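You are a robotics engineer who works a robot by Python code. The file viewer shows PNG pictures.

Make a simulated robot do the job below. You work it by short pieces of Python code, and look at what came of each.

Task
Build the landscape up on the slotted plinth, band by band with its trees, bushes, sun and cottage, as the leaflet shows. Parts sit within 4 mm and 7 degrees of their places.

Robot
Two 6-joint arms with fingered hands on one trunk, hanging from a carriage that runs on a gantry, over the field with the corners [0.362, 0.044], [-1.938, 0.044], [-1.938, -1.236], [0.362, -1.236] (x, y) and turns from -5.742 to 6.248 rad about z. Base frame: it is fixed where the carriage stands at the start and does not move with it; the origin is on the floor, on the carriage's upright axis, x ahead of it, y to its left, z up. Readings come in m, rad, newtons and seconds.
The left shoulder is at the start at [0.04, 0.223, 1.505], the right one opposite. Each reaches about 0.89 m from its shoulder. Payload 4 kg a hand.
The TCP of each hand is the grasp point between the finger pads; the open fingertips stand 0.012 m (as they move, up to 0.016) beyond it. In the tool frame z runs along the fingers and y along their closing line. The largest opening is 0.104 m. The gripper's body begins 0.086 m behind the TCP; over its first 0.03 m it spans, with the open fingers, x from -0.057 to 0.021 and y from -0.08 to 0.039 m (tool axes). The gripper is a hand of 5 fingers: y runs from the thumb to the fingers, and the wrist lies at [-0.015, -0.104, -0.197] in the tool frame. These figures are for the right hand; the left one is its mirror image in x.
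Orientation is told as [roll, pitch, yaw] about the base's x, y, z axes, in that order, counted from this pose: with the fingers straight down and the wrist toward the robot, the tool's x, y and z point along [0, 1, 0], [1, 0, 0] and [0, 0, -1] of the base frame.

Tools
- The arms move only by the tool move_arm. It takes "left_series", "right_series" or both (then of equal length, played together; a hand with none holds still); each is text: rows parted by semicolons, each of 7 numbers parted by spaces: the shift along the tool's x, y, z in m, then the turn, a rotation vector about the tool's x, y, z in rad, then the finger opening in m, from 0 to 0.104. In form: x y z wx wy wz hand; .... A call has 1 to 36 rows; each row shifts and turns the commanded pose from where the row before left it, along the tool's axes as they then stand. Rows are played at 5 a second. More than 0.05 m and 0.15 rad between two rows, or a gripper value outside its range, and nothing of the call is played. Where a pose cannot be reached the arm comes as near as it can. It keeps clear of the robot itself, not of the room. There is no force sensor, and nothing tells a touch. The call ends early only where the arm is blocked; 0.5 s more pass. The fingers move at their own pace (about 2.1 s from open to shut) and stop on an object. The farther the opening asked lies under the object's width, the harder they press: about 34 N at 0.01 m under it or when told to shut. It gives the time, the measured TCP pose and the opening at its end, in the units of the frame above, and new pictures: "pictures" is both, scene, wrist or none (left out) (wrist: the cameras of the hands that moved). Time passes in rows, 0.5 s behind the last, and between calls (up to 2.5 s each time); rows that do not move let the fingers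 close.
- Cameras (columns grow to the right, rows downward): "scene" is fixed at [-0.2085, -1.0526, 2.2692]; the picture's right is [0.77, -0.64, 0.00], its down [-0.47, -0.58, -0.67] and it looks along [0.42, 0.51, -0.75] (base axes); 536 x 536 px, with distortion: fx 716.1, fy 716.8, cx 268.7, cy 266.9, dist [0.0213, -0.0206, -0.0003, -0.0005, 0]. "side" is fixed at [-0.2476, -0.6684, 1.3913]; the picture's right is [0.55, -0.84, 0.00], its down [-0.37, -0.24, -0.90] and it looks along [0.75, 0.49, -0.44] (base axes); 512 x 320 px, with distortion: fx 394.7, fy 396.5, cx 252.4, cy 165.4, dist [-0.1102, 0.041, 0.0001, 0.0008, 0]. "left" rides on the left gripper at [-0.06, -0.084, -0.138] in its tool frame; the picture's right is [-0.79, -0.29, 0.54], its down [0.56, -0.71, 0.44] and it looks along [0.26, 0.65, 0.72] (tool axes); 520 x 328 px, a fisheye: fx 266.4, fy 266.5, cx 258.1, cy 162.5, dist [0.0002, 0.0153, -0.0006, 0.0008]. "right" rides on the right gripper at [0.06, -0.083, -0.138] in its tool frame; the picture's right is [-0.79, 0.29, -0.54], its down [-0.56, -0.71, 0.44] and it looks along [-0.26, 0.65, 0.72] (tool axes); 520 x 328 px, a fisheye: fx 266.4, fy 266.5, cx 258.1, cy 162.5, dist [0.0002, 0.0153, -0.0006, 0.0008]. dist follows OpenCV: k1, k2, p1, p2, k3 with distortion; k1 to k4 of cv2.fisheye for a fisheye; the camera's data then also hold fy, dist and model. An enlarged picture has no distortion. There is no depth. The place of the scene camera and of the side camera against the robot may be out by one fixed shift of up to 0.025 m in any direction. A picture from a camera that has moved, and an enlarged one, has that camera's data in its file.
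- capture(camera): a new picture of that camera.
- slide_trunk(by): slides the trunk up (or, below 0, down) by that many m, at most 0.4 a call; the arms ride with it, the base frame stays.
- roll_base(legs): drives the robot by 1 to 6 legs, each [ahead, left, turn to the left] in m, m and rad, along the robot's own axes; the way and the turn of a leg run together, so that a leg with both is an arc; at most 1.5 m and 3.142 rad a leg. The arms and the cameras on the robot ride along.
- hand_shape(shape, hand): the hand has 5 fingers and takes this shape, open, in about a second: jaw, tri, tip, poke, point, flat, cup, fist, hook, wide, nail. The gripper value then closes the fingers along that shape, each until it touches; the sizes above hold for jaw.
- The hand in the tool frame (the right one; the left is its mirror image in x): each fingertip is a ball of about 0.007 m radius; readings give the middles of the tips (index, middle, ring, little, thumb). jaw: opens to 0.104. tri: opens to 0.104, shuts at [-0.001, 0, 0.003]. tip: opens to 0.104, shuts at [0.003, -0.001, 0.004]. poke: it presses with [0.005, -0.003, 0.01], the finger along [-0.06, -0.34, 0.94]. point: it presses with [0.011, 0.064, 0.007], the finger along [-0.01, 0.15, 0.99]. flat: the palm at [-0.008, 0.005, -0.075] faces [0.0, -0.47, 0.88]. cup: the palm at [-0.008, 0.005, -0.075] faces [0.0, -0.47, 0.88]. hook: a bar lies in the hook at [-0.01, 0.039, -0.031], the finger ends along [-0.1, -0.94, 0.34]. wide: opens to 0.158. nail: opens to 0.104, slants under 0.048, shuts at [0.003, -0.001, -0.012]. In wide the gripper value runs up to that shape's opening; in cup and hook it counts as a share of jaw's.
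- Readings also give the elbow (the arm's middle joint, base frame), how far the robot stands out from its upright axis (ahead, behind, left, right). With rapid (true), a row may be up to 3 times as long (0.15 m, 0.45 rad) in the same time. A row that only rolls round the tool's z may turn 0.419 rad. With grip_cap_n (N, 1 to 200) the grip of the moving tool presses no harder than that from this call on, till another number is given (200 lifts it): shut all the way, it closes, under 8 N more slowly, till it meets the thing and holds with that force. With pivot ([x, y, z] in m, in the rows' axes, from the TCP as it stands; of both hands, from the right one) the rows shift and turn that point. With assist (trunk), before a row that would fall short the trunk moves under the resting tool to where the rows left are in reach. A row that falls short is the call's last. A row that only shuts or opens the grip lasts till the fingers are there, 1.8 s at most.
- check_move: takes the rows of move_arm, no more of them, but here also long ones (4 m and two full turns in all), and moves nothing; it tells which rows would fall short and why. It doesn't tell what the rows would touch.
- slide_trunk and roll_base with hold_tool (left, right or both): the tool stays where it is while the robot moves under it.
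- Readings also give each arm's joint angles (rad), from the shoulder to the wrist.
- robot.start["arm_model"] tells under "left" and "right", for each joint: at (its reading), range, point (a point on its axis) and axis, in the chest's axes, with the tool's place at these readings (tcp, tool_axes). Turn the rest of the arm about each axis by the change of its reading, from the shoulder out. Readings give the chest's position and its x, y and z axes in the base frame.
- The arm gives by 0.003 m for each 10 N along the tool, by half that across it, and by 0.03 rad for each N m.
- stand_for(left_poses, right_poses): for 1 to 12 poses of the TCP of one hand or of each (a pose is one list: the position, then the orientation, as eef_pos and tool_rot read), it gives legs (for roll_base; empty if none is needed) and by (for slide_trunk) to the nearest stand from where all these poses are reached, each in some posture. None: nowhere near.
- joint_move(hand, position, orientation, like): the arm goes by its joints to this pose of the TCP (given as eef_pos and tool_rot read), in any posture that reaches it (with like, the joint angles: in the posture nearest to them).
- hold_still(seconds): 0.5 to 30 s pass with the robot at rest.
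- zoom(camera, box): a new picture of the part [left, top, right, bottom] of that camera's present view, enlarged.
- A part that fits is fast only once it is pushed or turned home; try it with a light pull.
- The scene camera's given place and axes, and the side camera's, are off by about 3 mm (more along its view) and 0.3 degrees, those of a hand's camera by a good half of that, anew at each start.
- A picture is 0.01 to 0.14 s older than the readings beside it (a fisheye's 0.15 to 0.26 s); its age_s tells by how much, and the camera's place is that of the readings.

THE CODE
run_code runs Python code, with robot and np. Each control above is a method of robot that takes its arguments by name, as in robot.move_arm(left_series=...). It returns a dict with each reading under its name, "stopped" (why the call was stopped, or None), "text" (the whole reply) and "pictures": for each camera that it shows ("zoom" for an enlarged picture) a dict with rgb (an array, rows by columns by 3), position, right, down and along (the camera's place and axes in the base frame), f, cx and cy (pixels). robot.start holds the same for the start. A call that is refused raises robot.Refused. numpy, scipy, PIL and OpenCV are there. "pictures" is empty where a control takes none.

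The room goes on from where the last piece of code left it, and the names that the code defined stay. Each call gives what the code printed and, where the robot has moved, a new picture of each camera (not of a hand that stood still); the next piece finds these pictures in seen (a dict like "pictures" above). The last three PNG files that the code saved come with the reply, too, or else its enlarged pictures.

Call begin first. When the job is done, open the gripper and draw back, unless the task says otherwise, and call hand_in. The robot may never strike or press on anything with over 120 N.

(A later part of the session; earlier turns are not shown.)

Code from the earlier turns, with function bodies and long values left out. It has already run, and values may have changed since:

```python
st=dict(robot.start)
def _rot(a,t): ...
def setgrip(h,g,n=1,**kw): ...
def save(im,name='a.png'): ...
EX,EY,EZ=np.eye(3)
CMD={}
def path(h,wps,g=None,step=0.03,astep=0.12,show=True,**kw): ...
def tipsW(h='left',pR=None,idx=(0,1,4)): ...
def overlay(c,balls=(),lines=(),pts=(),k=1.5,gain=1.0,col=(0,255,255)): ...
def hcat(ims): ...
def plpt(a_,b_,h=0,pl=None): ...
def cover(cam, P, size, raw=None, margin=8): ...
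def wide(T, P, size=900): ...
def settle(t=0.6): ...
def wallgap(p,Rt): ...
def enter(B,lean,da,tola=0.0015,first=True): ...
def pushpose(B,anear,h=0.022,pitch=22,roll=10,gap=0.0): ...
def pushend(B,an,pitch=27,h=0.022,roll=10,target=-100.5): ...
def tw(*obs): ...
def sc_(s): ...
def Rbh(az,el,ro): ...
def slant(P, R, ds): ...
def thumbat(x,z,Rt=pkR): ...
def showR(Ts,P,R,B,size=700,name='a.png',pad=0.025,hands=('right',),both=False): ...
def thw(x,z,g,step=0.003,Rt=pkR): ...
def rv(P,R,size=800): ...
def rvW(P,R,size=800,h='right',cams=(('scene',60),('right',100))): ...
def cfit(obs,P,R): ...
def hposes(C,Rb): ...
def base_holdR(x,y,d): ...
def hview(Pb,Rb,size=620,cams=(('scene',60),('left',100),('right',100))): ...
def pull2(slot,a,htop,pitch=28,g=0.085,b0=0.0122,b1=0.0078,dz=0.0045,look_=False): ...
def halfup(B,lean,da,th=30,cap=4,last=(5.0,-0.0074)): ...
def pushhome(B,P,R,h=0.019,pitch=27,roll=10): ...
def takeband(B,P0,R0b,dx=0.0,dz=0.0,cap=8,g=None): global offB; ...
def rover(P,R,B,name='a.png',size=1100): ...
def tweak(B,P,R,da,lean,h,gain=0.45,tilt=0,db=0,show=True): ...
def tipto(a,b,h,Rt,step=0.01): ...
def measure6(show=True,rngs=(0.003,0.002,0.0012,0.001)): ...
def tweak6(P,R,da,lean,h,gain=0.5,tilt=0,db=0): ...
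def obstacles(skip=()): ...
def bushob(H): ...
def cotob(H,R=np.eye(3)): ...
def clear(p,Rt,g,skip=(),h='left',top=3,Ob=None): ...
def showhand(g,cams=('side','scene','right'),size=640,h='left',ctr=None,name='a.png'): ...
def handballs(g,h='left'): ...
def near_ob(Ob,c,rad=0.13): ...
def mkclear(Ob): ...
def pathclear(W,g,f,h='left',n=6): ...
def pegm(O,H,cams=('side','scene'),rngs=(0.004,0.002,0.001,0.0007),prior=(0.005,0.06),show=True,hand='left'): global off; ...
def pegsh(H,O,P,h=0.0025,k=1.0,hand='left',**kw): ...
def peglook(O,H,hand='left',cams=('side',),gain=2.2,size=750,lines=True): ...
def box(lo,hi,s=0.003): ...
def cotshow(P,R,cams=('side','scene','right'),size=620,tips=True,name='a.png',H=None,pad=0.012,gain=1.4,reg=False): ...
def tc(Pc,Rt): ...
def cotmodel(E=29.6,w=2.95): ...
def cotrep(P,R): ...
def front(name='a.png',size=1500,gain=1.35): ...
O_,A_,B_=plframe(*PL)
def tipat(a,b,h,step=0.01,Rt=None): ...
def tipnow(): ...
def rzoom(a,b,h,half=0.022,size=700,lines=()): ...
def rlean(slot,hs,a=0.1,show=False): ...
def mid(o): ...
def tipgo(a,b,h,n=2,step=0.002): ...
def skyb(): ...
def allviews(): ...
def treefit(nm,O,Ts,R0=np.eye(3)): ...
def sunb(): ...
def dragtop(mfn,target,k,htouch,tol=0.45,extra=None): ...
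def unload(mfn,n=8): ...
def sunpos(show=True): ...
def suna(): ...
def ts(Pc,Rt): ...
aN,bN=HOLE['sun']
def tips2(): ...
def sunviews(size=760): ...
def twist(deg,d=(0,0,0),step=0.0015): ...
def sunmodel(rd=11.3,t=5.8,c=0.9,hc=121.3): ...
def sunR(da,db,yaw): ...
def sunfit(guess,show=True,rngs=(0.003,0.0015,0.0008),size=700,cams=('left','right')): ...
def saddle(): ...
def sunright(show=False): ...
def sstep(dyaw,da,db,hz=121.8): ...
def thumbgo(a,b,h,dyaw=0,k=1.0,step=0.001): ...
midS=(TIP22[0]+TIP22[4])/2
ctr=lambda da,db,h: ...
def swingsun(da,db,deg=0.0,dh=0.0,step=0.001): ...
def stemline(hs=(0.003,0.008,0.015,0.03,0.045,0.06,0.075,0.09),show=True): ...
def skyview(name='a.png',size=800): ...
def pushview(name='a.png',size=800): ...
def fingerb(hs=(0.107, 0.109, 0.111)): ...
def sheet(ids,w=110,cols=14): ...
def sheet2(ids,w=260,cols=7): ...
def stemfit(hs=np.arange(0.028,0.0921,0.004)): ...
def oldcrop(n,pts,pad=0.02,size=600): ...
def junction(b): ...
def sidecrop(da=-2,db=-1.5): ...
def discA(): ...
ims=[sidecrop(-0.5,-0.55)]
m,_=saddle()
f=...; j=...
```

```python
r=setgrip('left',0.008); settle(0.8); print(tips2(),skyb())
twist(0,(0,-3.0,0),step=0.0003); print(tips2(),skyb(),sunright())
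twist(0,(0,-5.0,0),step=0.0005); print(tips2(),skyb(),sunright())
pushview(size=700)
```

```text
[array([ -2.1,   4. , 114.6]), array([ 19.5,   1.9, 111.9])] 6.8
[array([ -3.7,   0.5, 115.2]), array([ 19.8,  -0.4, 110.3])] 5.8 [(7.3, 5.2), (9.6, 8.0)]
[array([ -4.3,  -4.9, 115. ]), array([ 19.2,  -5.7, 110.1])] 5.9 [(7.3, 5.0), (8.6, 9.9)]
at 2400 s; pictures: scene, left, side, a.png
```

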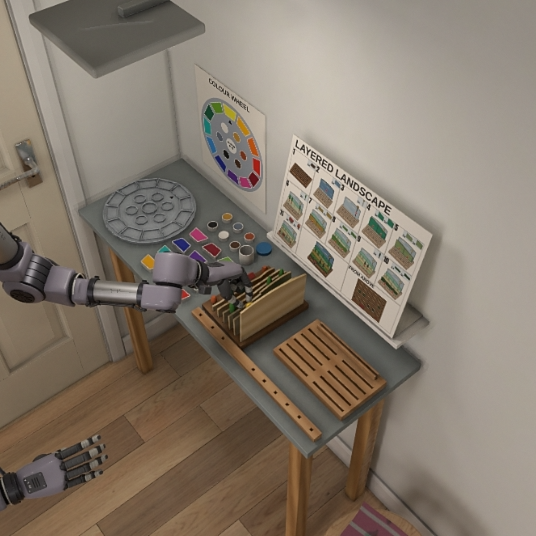

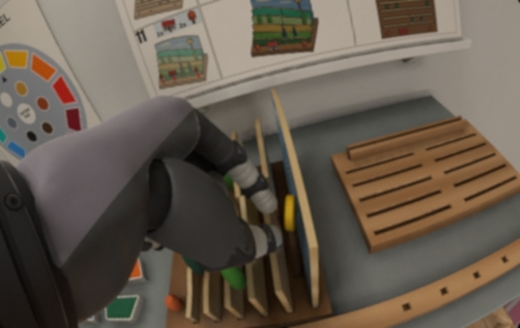

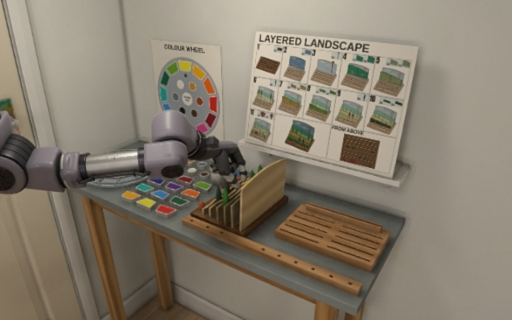

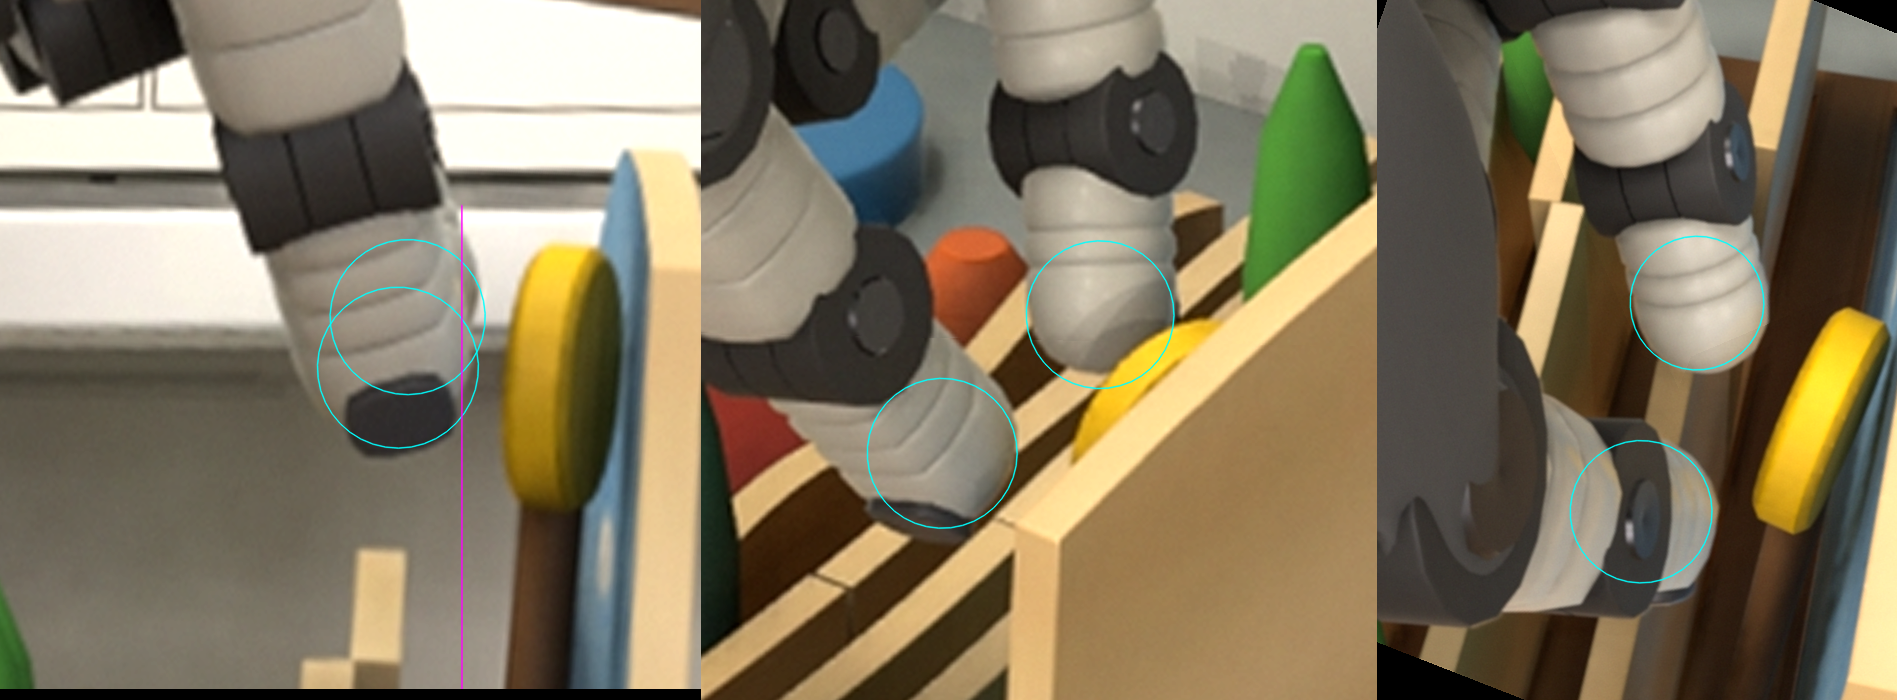

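```python
for g in ((5,8.7,-13),(2,8.7,-13)):
    sg=sunfit(g,show=False,cams=('left','right','side'))
r=setgrip('left',0.012); settle(0.4); r=setgrip('left',0.004,grip_cap_n=10); settle(0.5)
twist(0,(0,0,21.0),step=0.003)
print(tips2(),saddle())
sg=sunfit(sg,show=True,cams=('left','right','side'))
```

```text
sun da,db,yaw (np.float64(2.7), np.float64(8.9), -9.8) h 108.7 [21, 36, 11]
sun da,db,yaw (np.float64(2.7), np.float64(8.9), -9.6) h 108.7 [21, 36, 11]
Traceback (most recent call last):
  File "code491", line 4, in <module>
    r=setgrip('left',0.012); settle(0.4); r=setgrip('left',0.004,grip_cap_n=10); settle(0.5)
                             ~~~~~~^^^^^
  File "code89", line 2, in settle
    def settle(t=0.6): upd(robot.hold_still(seconds=t))
                           ~~~~~~~~~~~~~~~~^^^^^^^^^^^
Refused: 0.4 is not a number from 0.5 to 30
at 2401 s; pictures: scene, left, side, 6837_zoom.png, 6838_zoom.png, 6839_zoom.png
```

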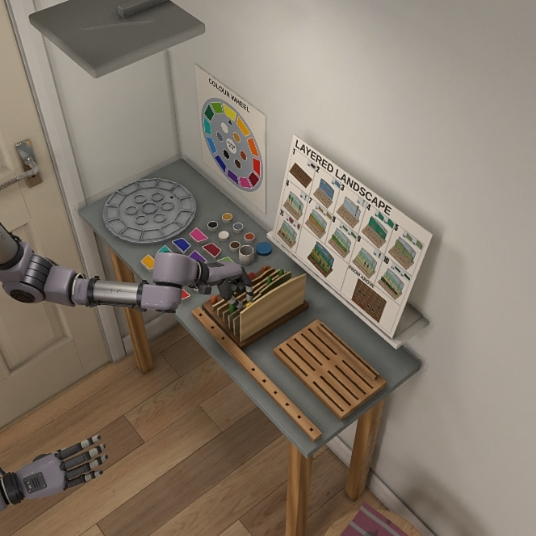

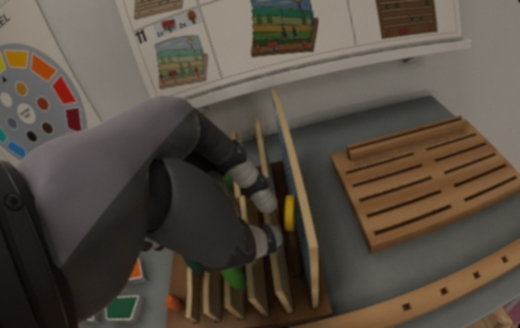

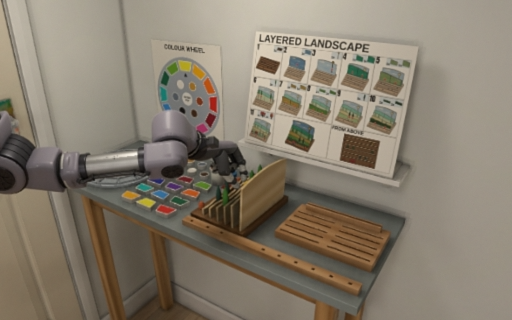

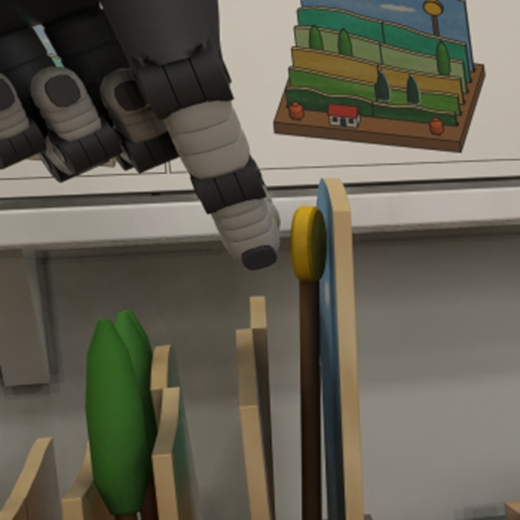

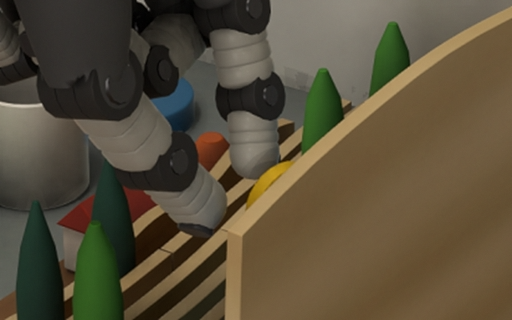

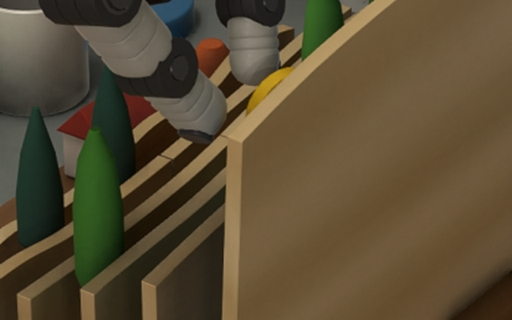

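```python
def handmove(d=(0,0,0),yaw=0.0,pitch=0.0,step=0.002):
    p,Rt=CMD['left'];c=p+Rt@midS
    Rn=_rot(EZ,np.radians(yaw))@_rot(B_,np.radians(pitch))@Rt
    dd=(A_*d[0]+B_*d[1]+np.array(EZ)*d[2])/1000
    path('left',[(c+dd-Rn@midS,Rn,None,step)],astep=0.015,show=False);settle(0.6)
r=setgrip('left',0.004,grip_cap_n=10); settle(0.5)
handmove((0,-1,23.0),step=0.003)
handmove((-4.5,0,0),pitch=-7.0)
m,yl=saddle(); print(tips2(),m,yl)
handmove((0,12.5,0))
m,yl=saddle(); print(tips2(),m,yl,skyb())
def topview(size=650):
    G=np.array([plpt(aN,bN+e,h_) for e in(-0.02,0.026) for h_ in(0.09,0.148)]);T=cover('right',G,60)
    ims=[overlay(wide(T,G,size),lines=[(np.array([plpt(aN,bN,0.08),plpt(aN,bN,0.125)]),(255,0,255))],balls=[(t,0.007) for t in tipsW('left',idx=(0,4))],k=1,gain=1.4)]
    G2=np.array([plpt(aN+d,bN+e,h_) for d in(-0.022,0.025) for e in(-0.008,0.016) for h_ in(0.10,0.14)])
    for cam in('side','left'):
        ims.append(overlay(wide(cover(cam,G2,60 if cam=='side' else 110),G2,size),lines=[],balls=[(t,0.007) for t in tipsW('left',idx=(0,4))],k=1,gain=1.5))
    save(hcat(ims))
topview()
```

```text
[array([ -5. ,  -6.3, 136.8]), array([ 15. ,  -9.8, 134.4])] [  5.   -8.  135.6] -9.9
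[array([ -6.4,   7.5, 136.9]), array([ 13.6,   4. , 134.5])] [  3.6   5.8 135.7] -9.9 5.8
at 2410 s; pictures: scene, left, side, a.png
```

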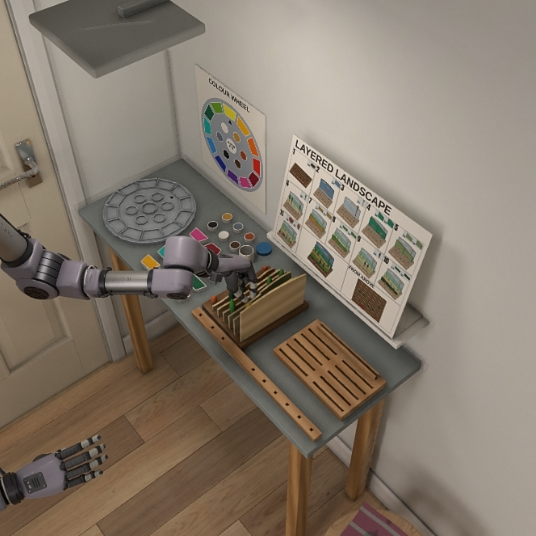

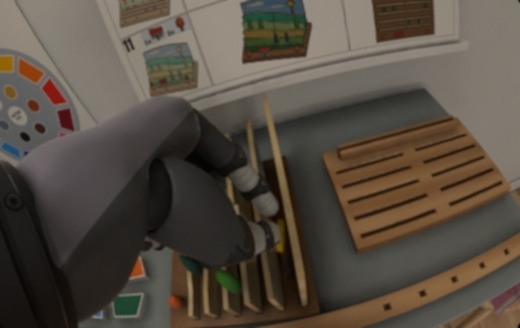

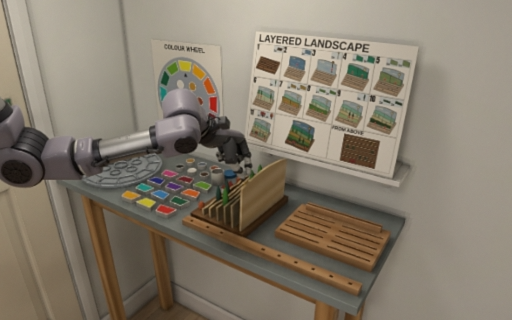

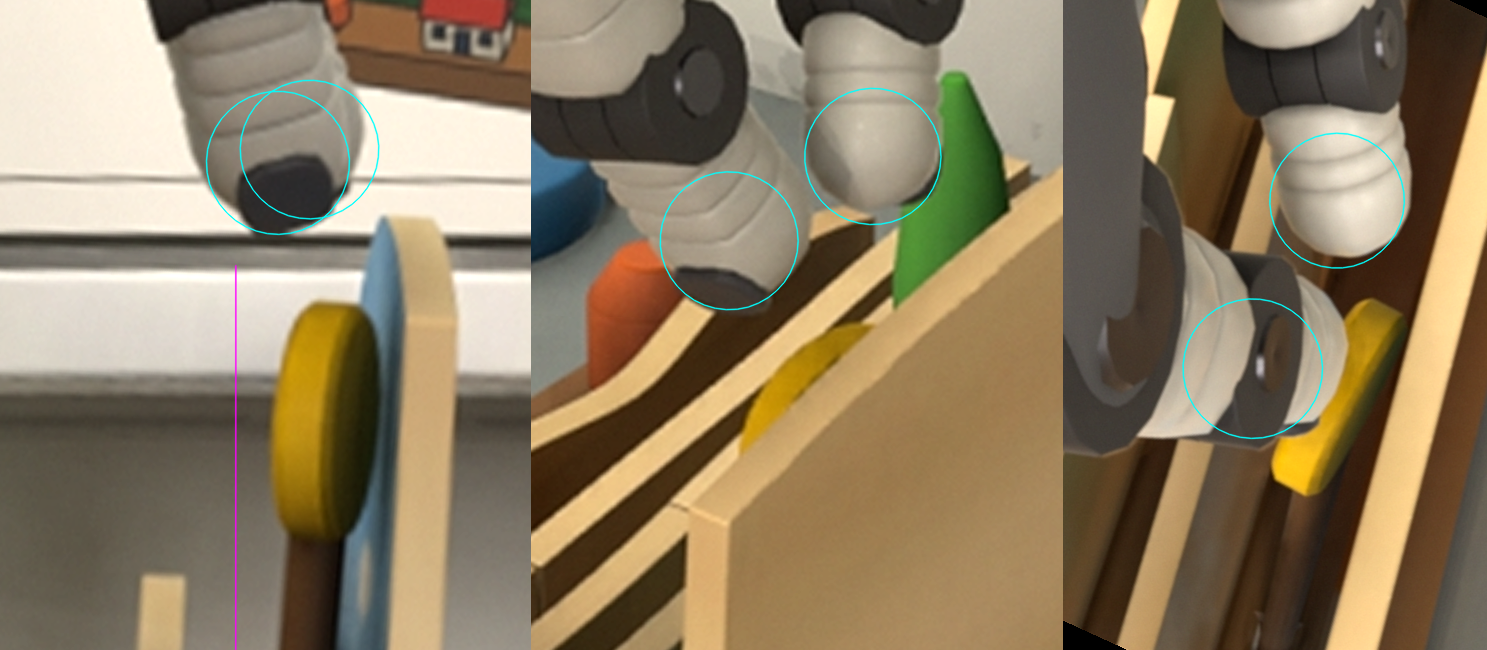

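```python
handmove((-0.6,3.4,0),yaw=6.0,step=0.001)
handmove((0,0,-7.0),step=0.001)
m,yl=saddle(); print(tips2(),m,yl,skyb(),sunright())
topview()
```

```text
[array([ -6.9,   8.5, 129.4]), array([ 13.4,   7.1, 127. ])] [  3.2   7.8 128.2] -3.9 5.8 [(7.3, 5.2), (8.6, 10.3)]
at 2415 s; pictures: scene, left, side, a.png
```

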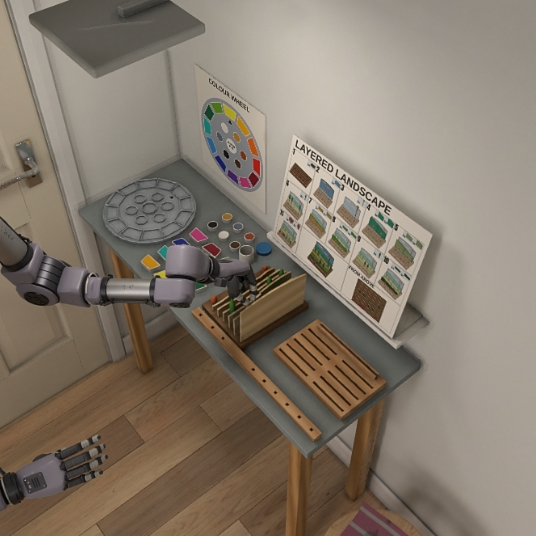

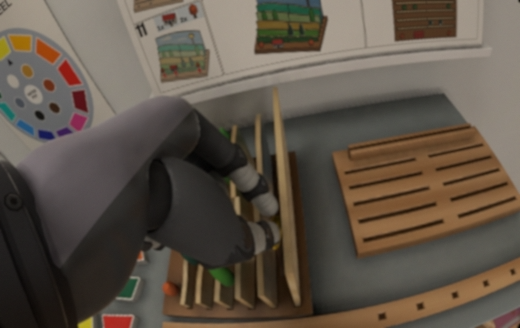

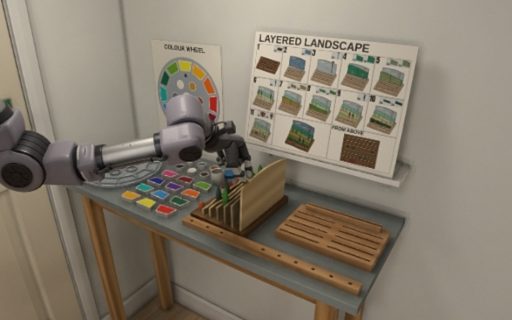

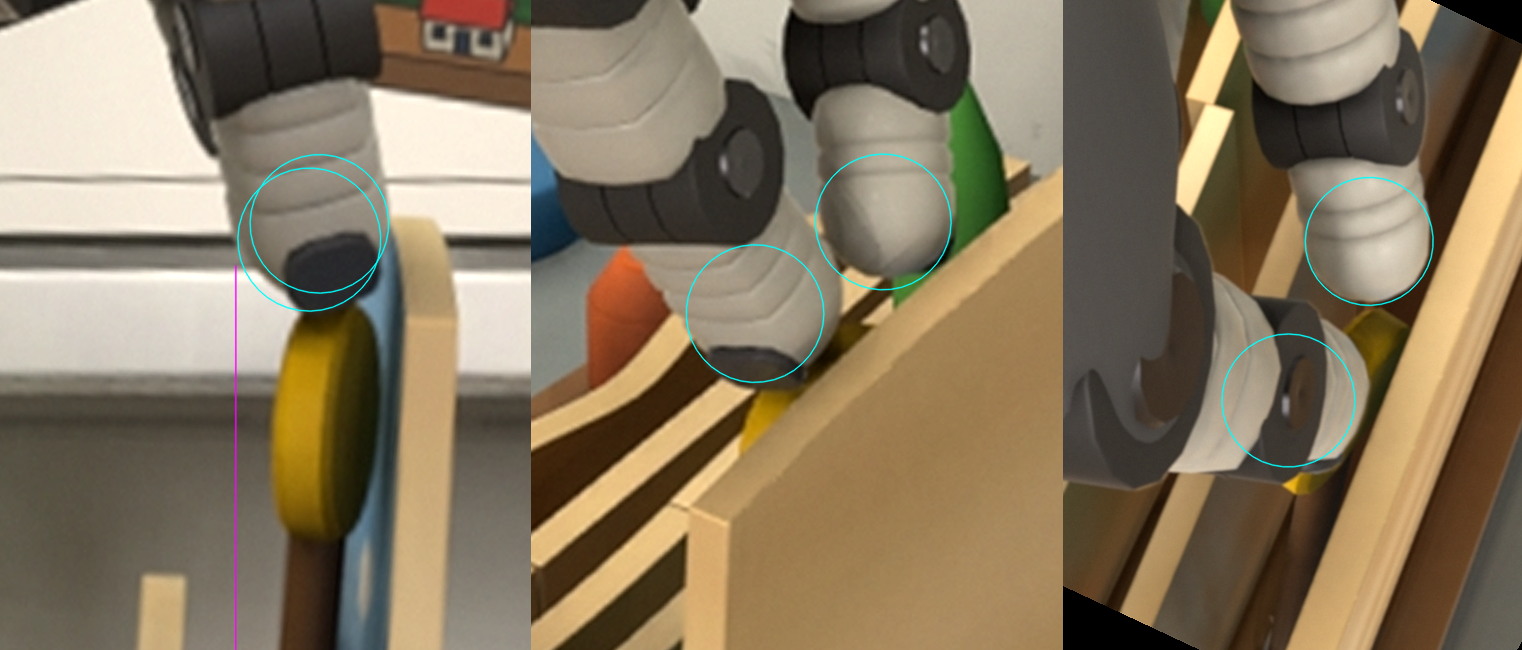

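```python
handmove((-0.5,0,-4.8),step=0.0006)
print(tips2(),skyb(),sunright())
handmove((0,-3.0,-0.2),step=0.0006)
print(tips2(),skyb(),sunright())
topview()
```

```text
[array([ -7. ,   8.5, 124. ]), array([ 13.3,   7.1, 121.6])] 5.8 [(7.2, 5.1), (8.5, 10.2)]
[array([ -7.2,   6. , 124.6]), array([ 12.2,   4.6, 122.1])] 5.8 [(5.2, 5.7), (5.9, 10.5)]
at 2420 s; pictures: scene, left, side, a.png
```

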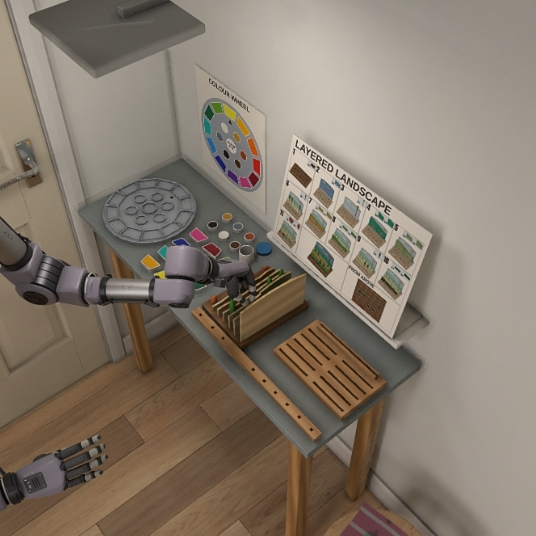

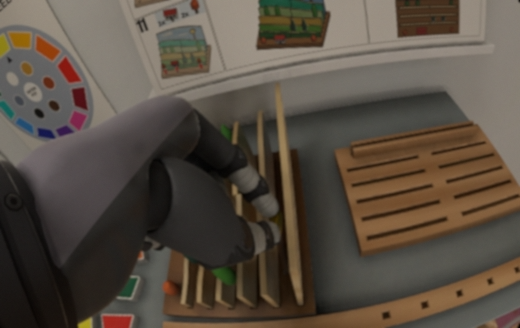

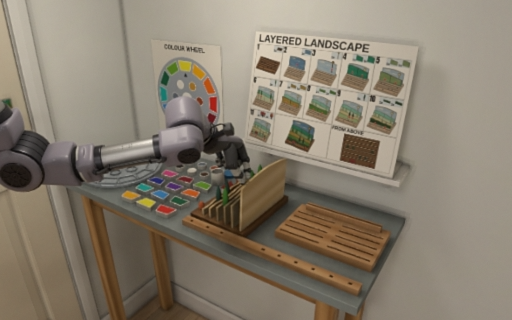

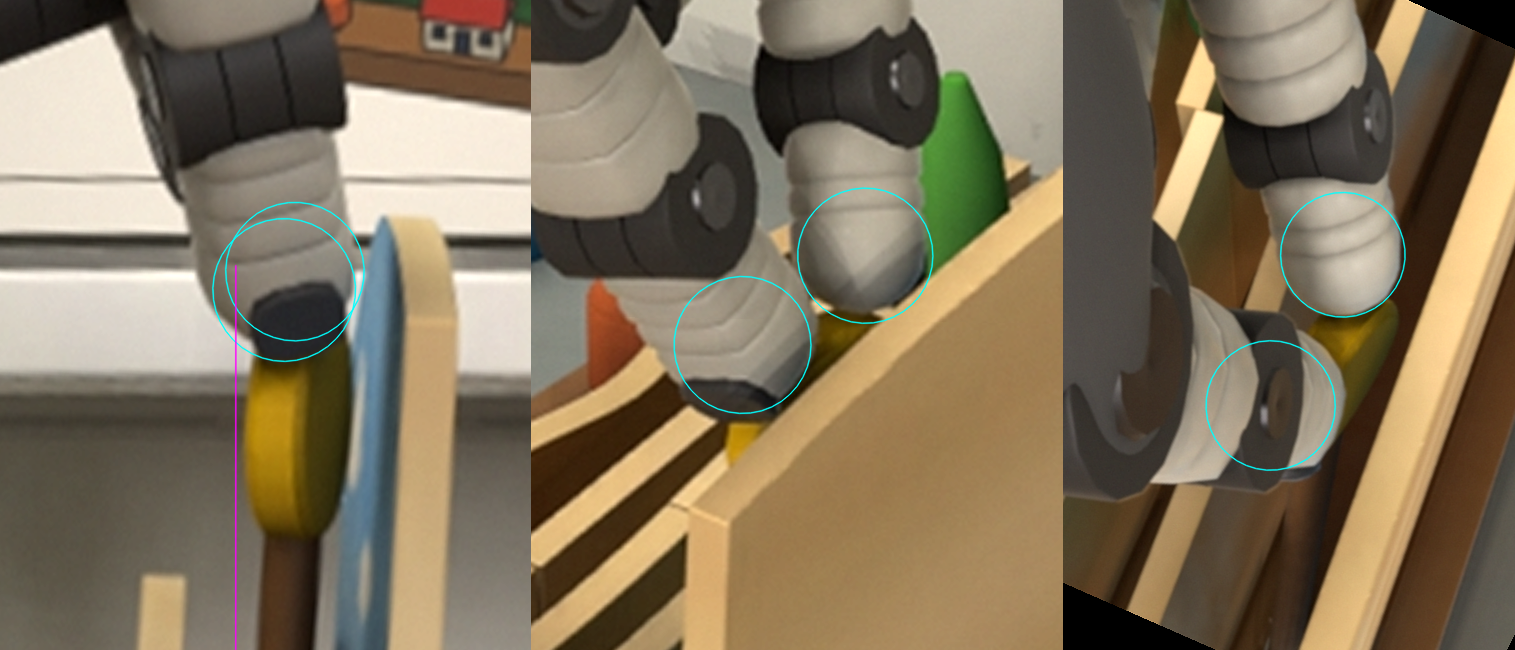

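```python
handmove((0,-4.0,0),yaw=6.0,step=0.0007)
f=stemfit(); print(tips2(),f,sunright())
sg=sunfit((2,f['disc'],-8),show=False,cams=('right','side'))
topview()
```

```text
[array([ -5.2,   1.3, 125.8]), array([ 14.2,   2. , 123.4])] {'foot': np.float64(-1.13), 'disc': np.float64(3.51), 'lean': np.float64(4.64), 'n': 17} [(2.8, 5.6), (3.2, 10.8)]
sun da,db,yaw (np.float64(1.8), np.float64(3.4), -11.5) h 109.2 [39, 8]
at 2422 s; pictures: scene, left, side, a.png
```

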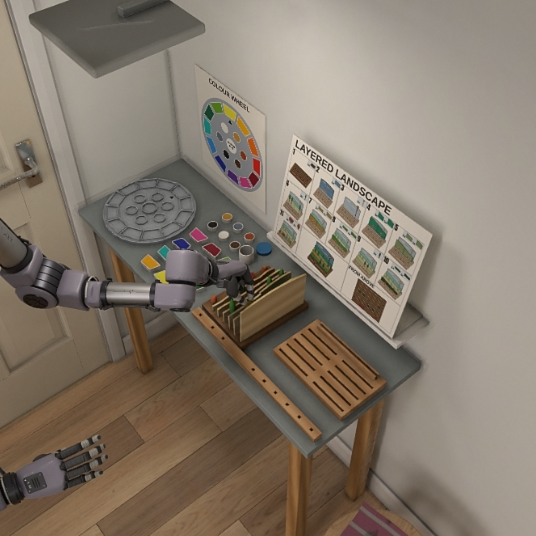

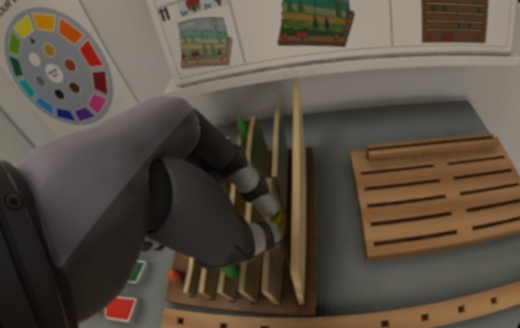

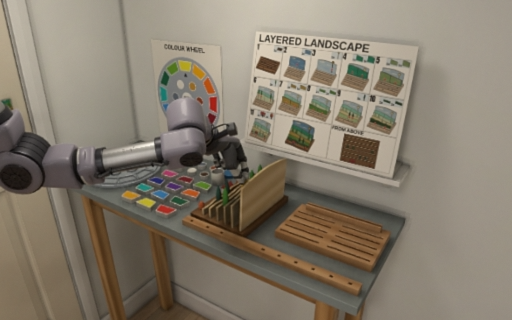

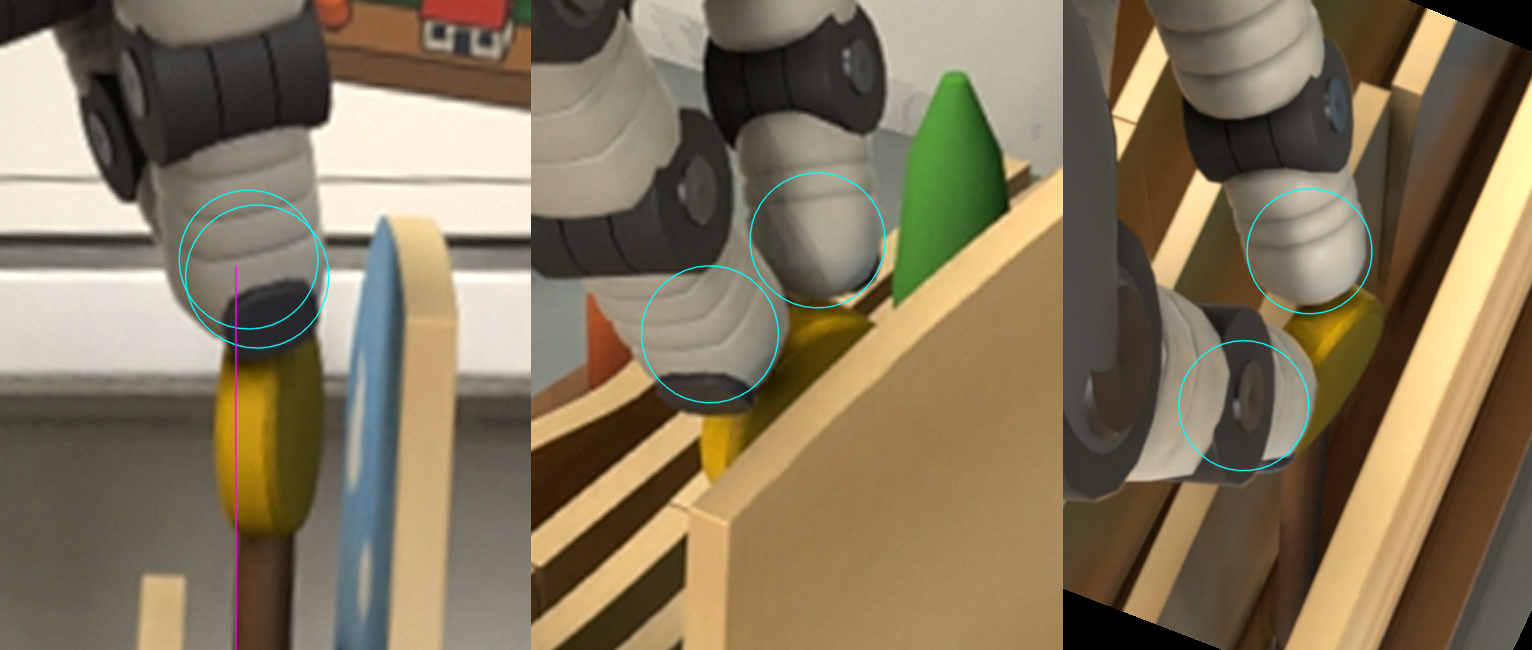

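```python
handmove((-3.0,-5.0,-0.4),step=0.0008); f=stemfit(); print(tips2(),f,sunright())
handmove((-3.0,-4.5,0),step=0.0008); f=stemfit(); print(tips2(),f,sunright())
handmove((0,0,4.0),step=0.0005); handmove((0,0,6.0),step=0.002); settle(1.5)
f=stemfit(); print(tips2(),f,sunright(),skyb())
sg=sunfit((-5,f['disc'],-12),show=False,cams=('right','side'))
sg=sunfit(sg,show=True,cams=('left','right','side'))
```

```text
[array([ -9. ,  -4.6, 123.5]), array([ 10.4,  -4. , 121. ])] {'foot': np.float64(-0.75), 'disc': np.float64(7.12), 'lean': np.float64(7.87), 'n': 13} [(6.2, 5.2), (7.1, 10.0)]
[array([-11.2,  -8.3, 124.9]), array([  8.3,  -7.7, 122.4])] {'foot': np.float64(15.97), 'disc': np.float64(-15.75), 'lean': np.float64(-31.72), 'n': 12} [(6.4, 5.5), (7.4, 10.1)]
[array([-10.6,  -7.8, 133.9]), array([  8.8,  -7.1, 131.5])] {'foot': np.float64(16.01), 'disc': np.float64(-15.76), 'lean': np.float64(-31.78), 'n': 12} [(6.5, 5.4), (7.4, 10.1)] 6.0
sun da,db,yaw (np.float64(-4.5), np.float64(-15.2), -9.2) h 108.3 [9, 7]
sun da,db,yaw (np.float64(-4.1), np.float64(-15.1), -10.1) h 108.3 [2, 8, 10]
at 2432 s; pictures: scene, left, side, a.png
```

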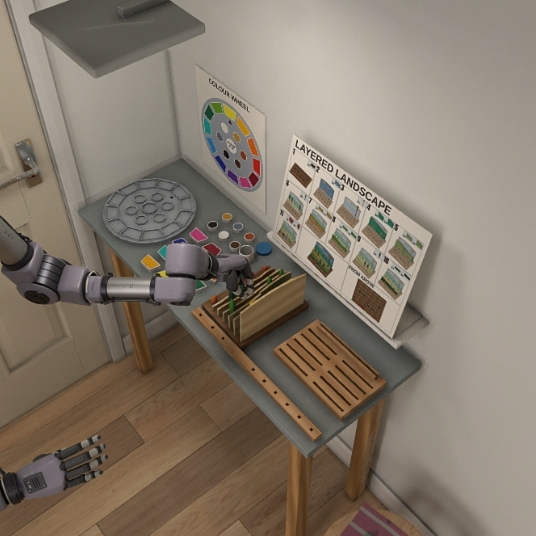

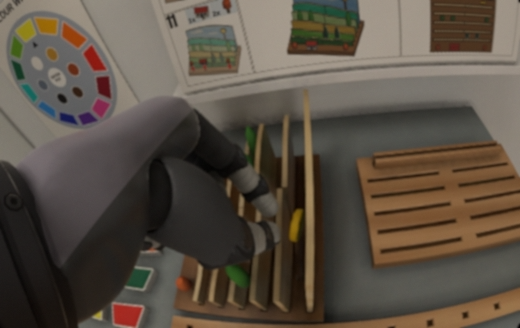

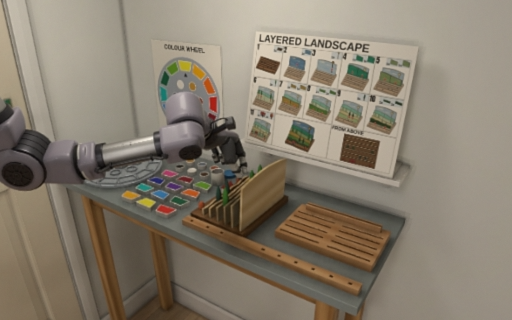

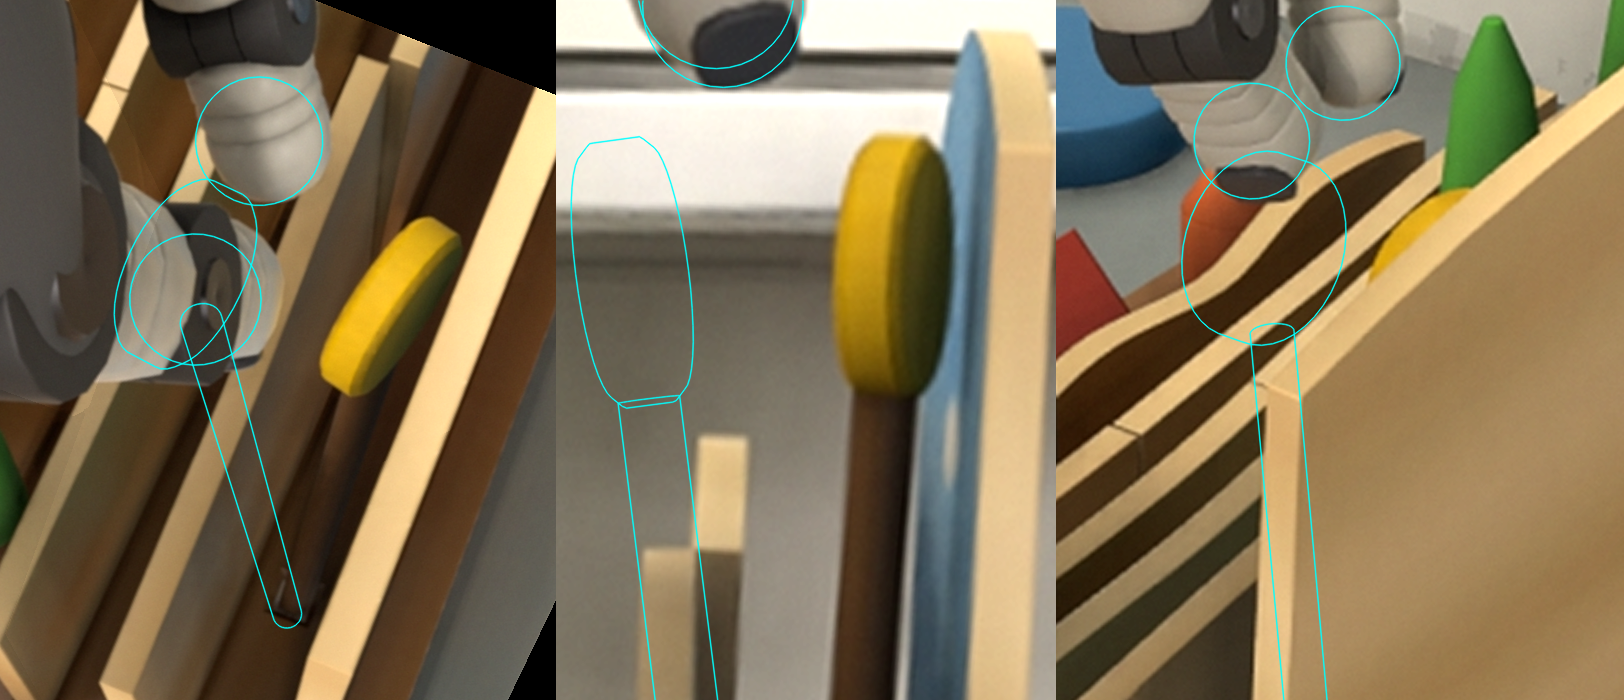

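```python
for g in ((0,7.4,-11),(-3,7.4,-11)):
    sg=sunfit(g,show=False,cams=('left','right','side'))
m,yl=saddle(); print(tips2(),m,yl)
handmove((sg[0]-0.3-m[0],0,1.0),yaw=-6.0,pitch=-3.0)
handmove((0,15.3,0))
handmove((0,0,-5.0),step=0.001)
m,yl=saddle(); print(tips2(),m,yl,skyb(),sunright())
topview()
```

```text
sun da,db,yaw (np.float64(1.5), np.float64(7.8), -9.8) h 108.9 [5, 37, 2]
sun da,db,yaw (np.float64(-0.9), np.float64(7.9), -10.4) h 108.9 [7, 36, 1]
[array([-10.6,  -7.8, 133.9]), array([  8.8,  -7.1, 131.5])] [ -0.9  -7.4 132.7] 2.1
[array([-13.7,   8. , 129.3]), array([  5.8,   6.6, 127.9])] [ -4.    7.3 128.6] -4.1 5.9 [(6.4, 5.5), (7.4, 10.1)]
at 2439 s; pictures: scene, left, side, a.png
```

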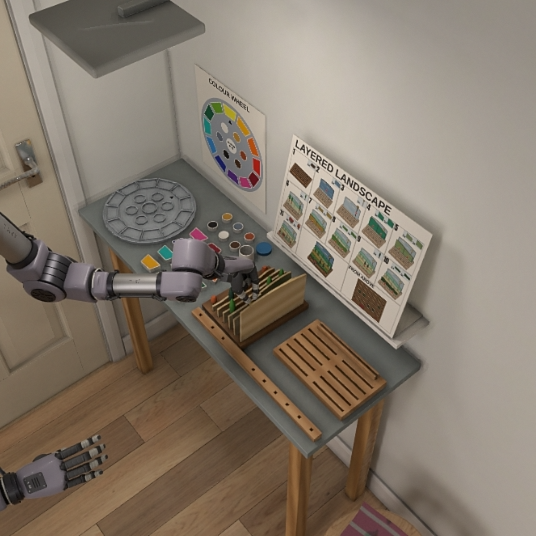

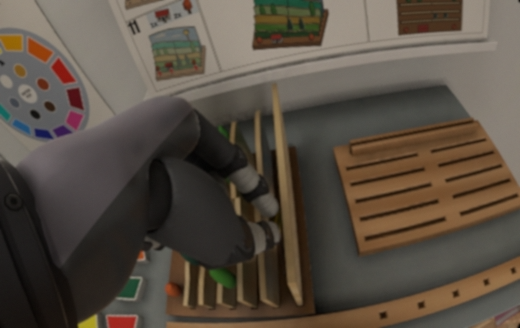

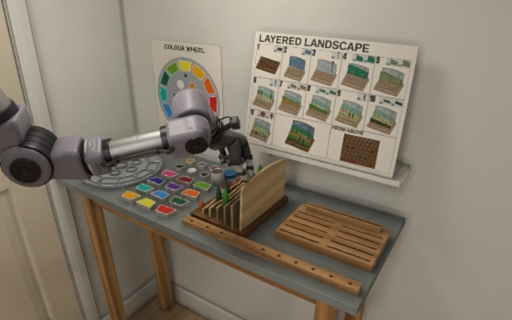

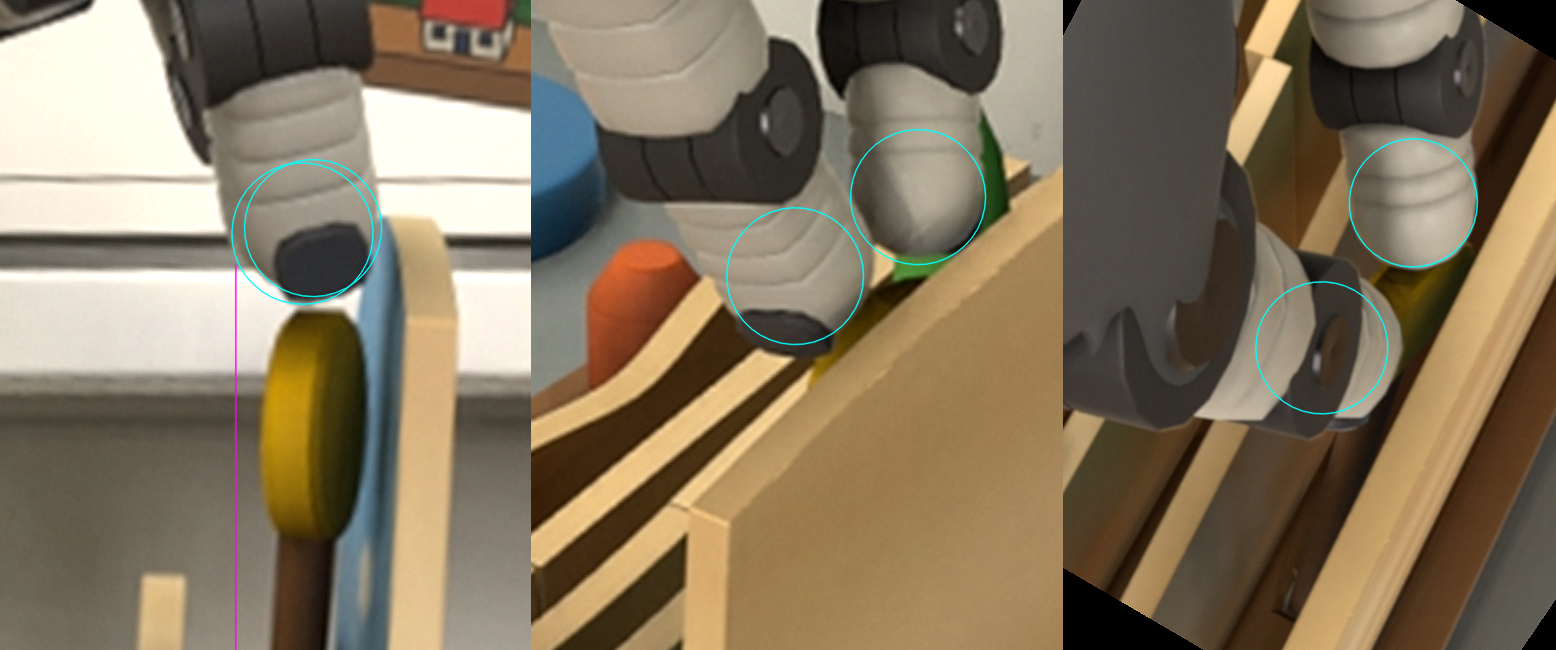

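```python
handmove((0,-14,3.0))
for g in ((-8,7.4,-11),(-6,7.4,-11)):
    sg=sunfit(g,show=False,cams=('left','right','side'))
sg=sunfit(sg,show=True,cams=('left','right','side'))
```

```text
sun da,db,yaw (np.float64(-9.5), np.float64(8.1), -10.7) h 108.4 [20, 34, 8]
sun da,db,yaw (np.float64(-9.6), np.float64(7.9), -9.8) h 108.4 [18, 36, 9]
sun da,db,yaw (np.float64(-9.6), np.float64(8.0), -10.3) h 108.4 [21, 35, 8]
at 2442 s; pictures: scene, left, side, a.png
```

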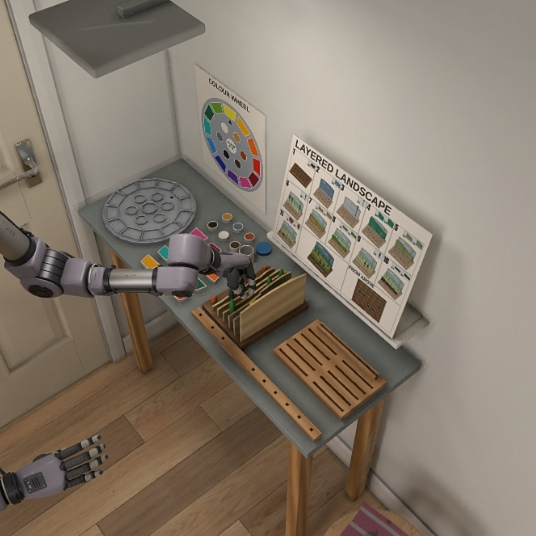

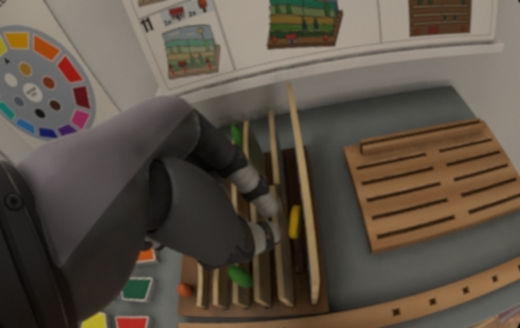

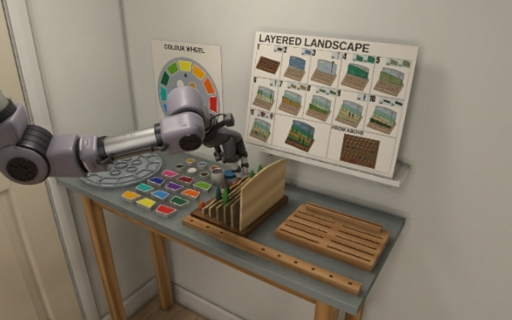

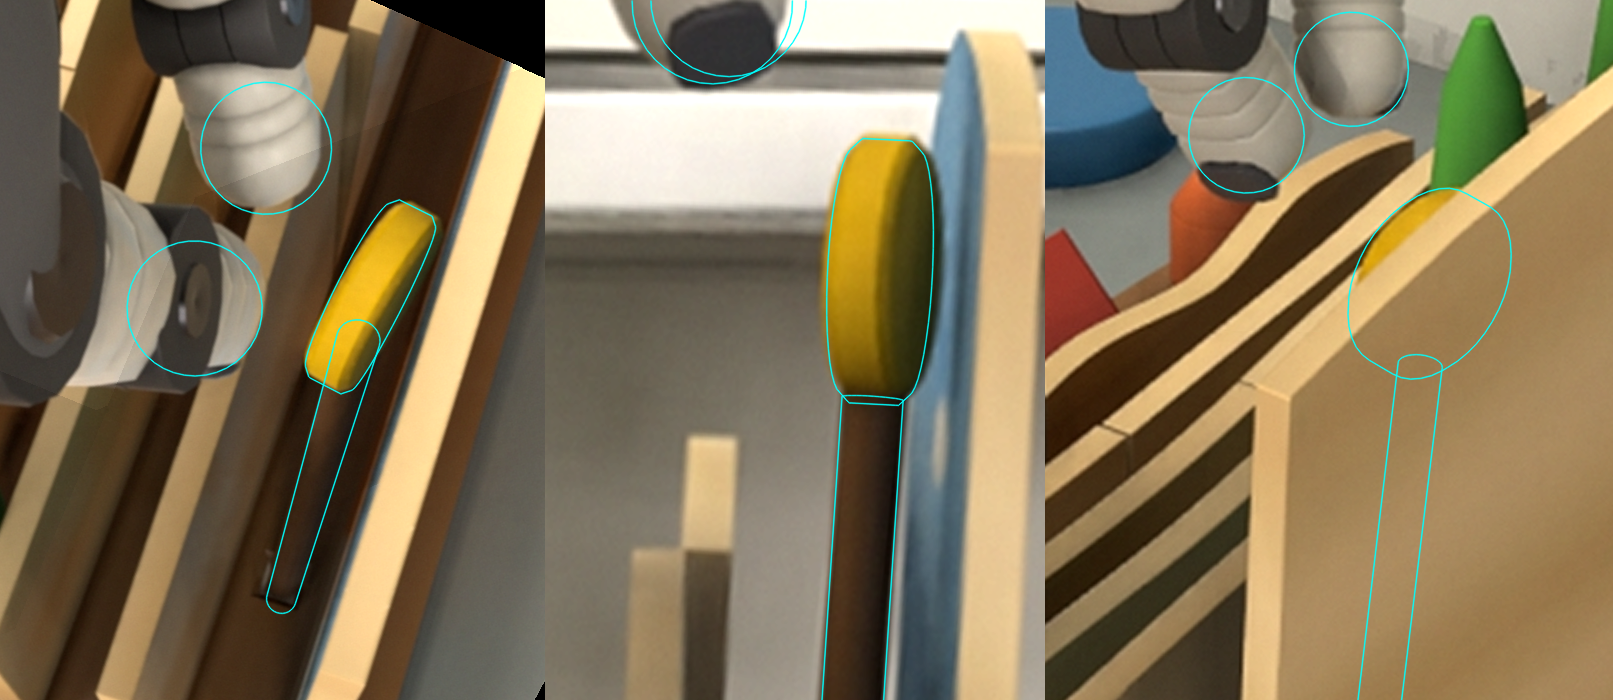

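```python
m,yl=saddle(); print(tips2(),m,yl)
handmove((-5.8,0,0),yaw=-2.0)
handmove((0,15.0,0))
handmove((0,0,-3.5),step=0.001)
m,yl=saddle(); print(tips2(),m,yl,skyb(),sunright())
topview()
```

```text
[array([-11.8,  -5.6, 133.2]), array([  7.8,  -7.1, 131.8])] [ -2.   -6.4 132.5] -4.4
[array([-18. ,   8.7, 129.2]), array([  1.5,   6.6, 127.8])] [ -8.2   7.6 128.5] -6.1 5.9 [(6.4, 5.5), (7.4, 10.1)]
at 2448 s; pictures: scene, left, side, a.png
```

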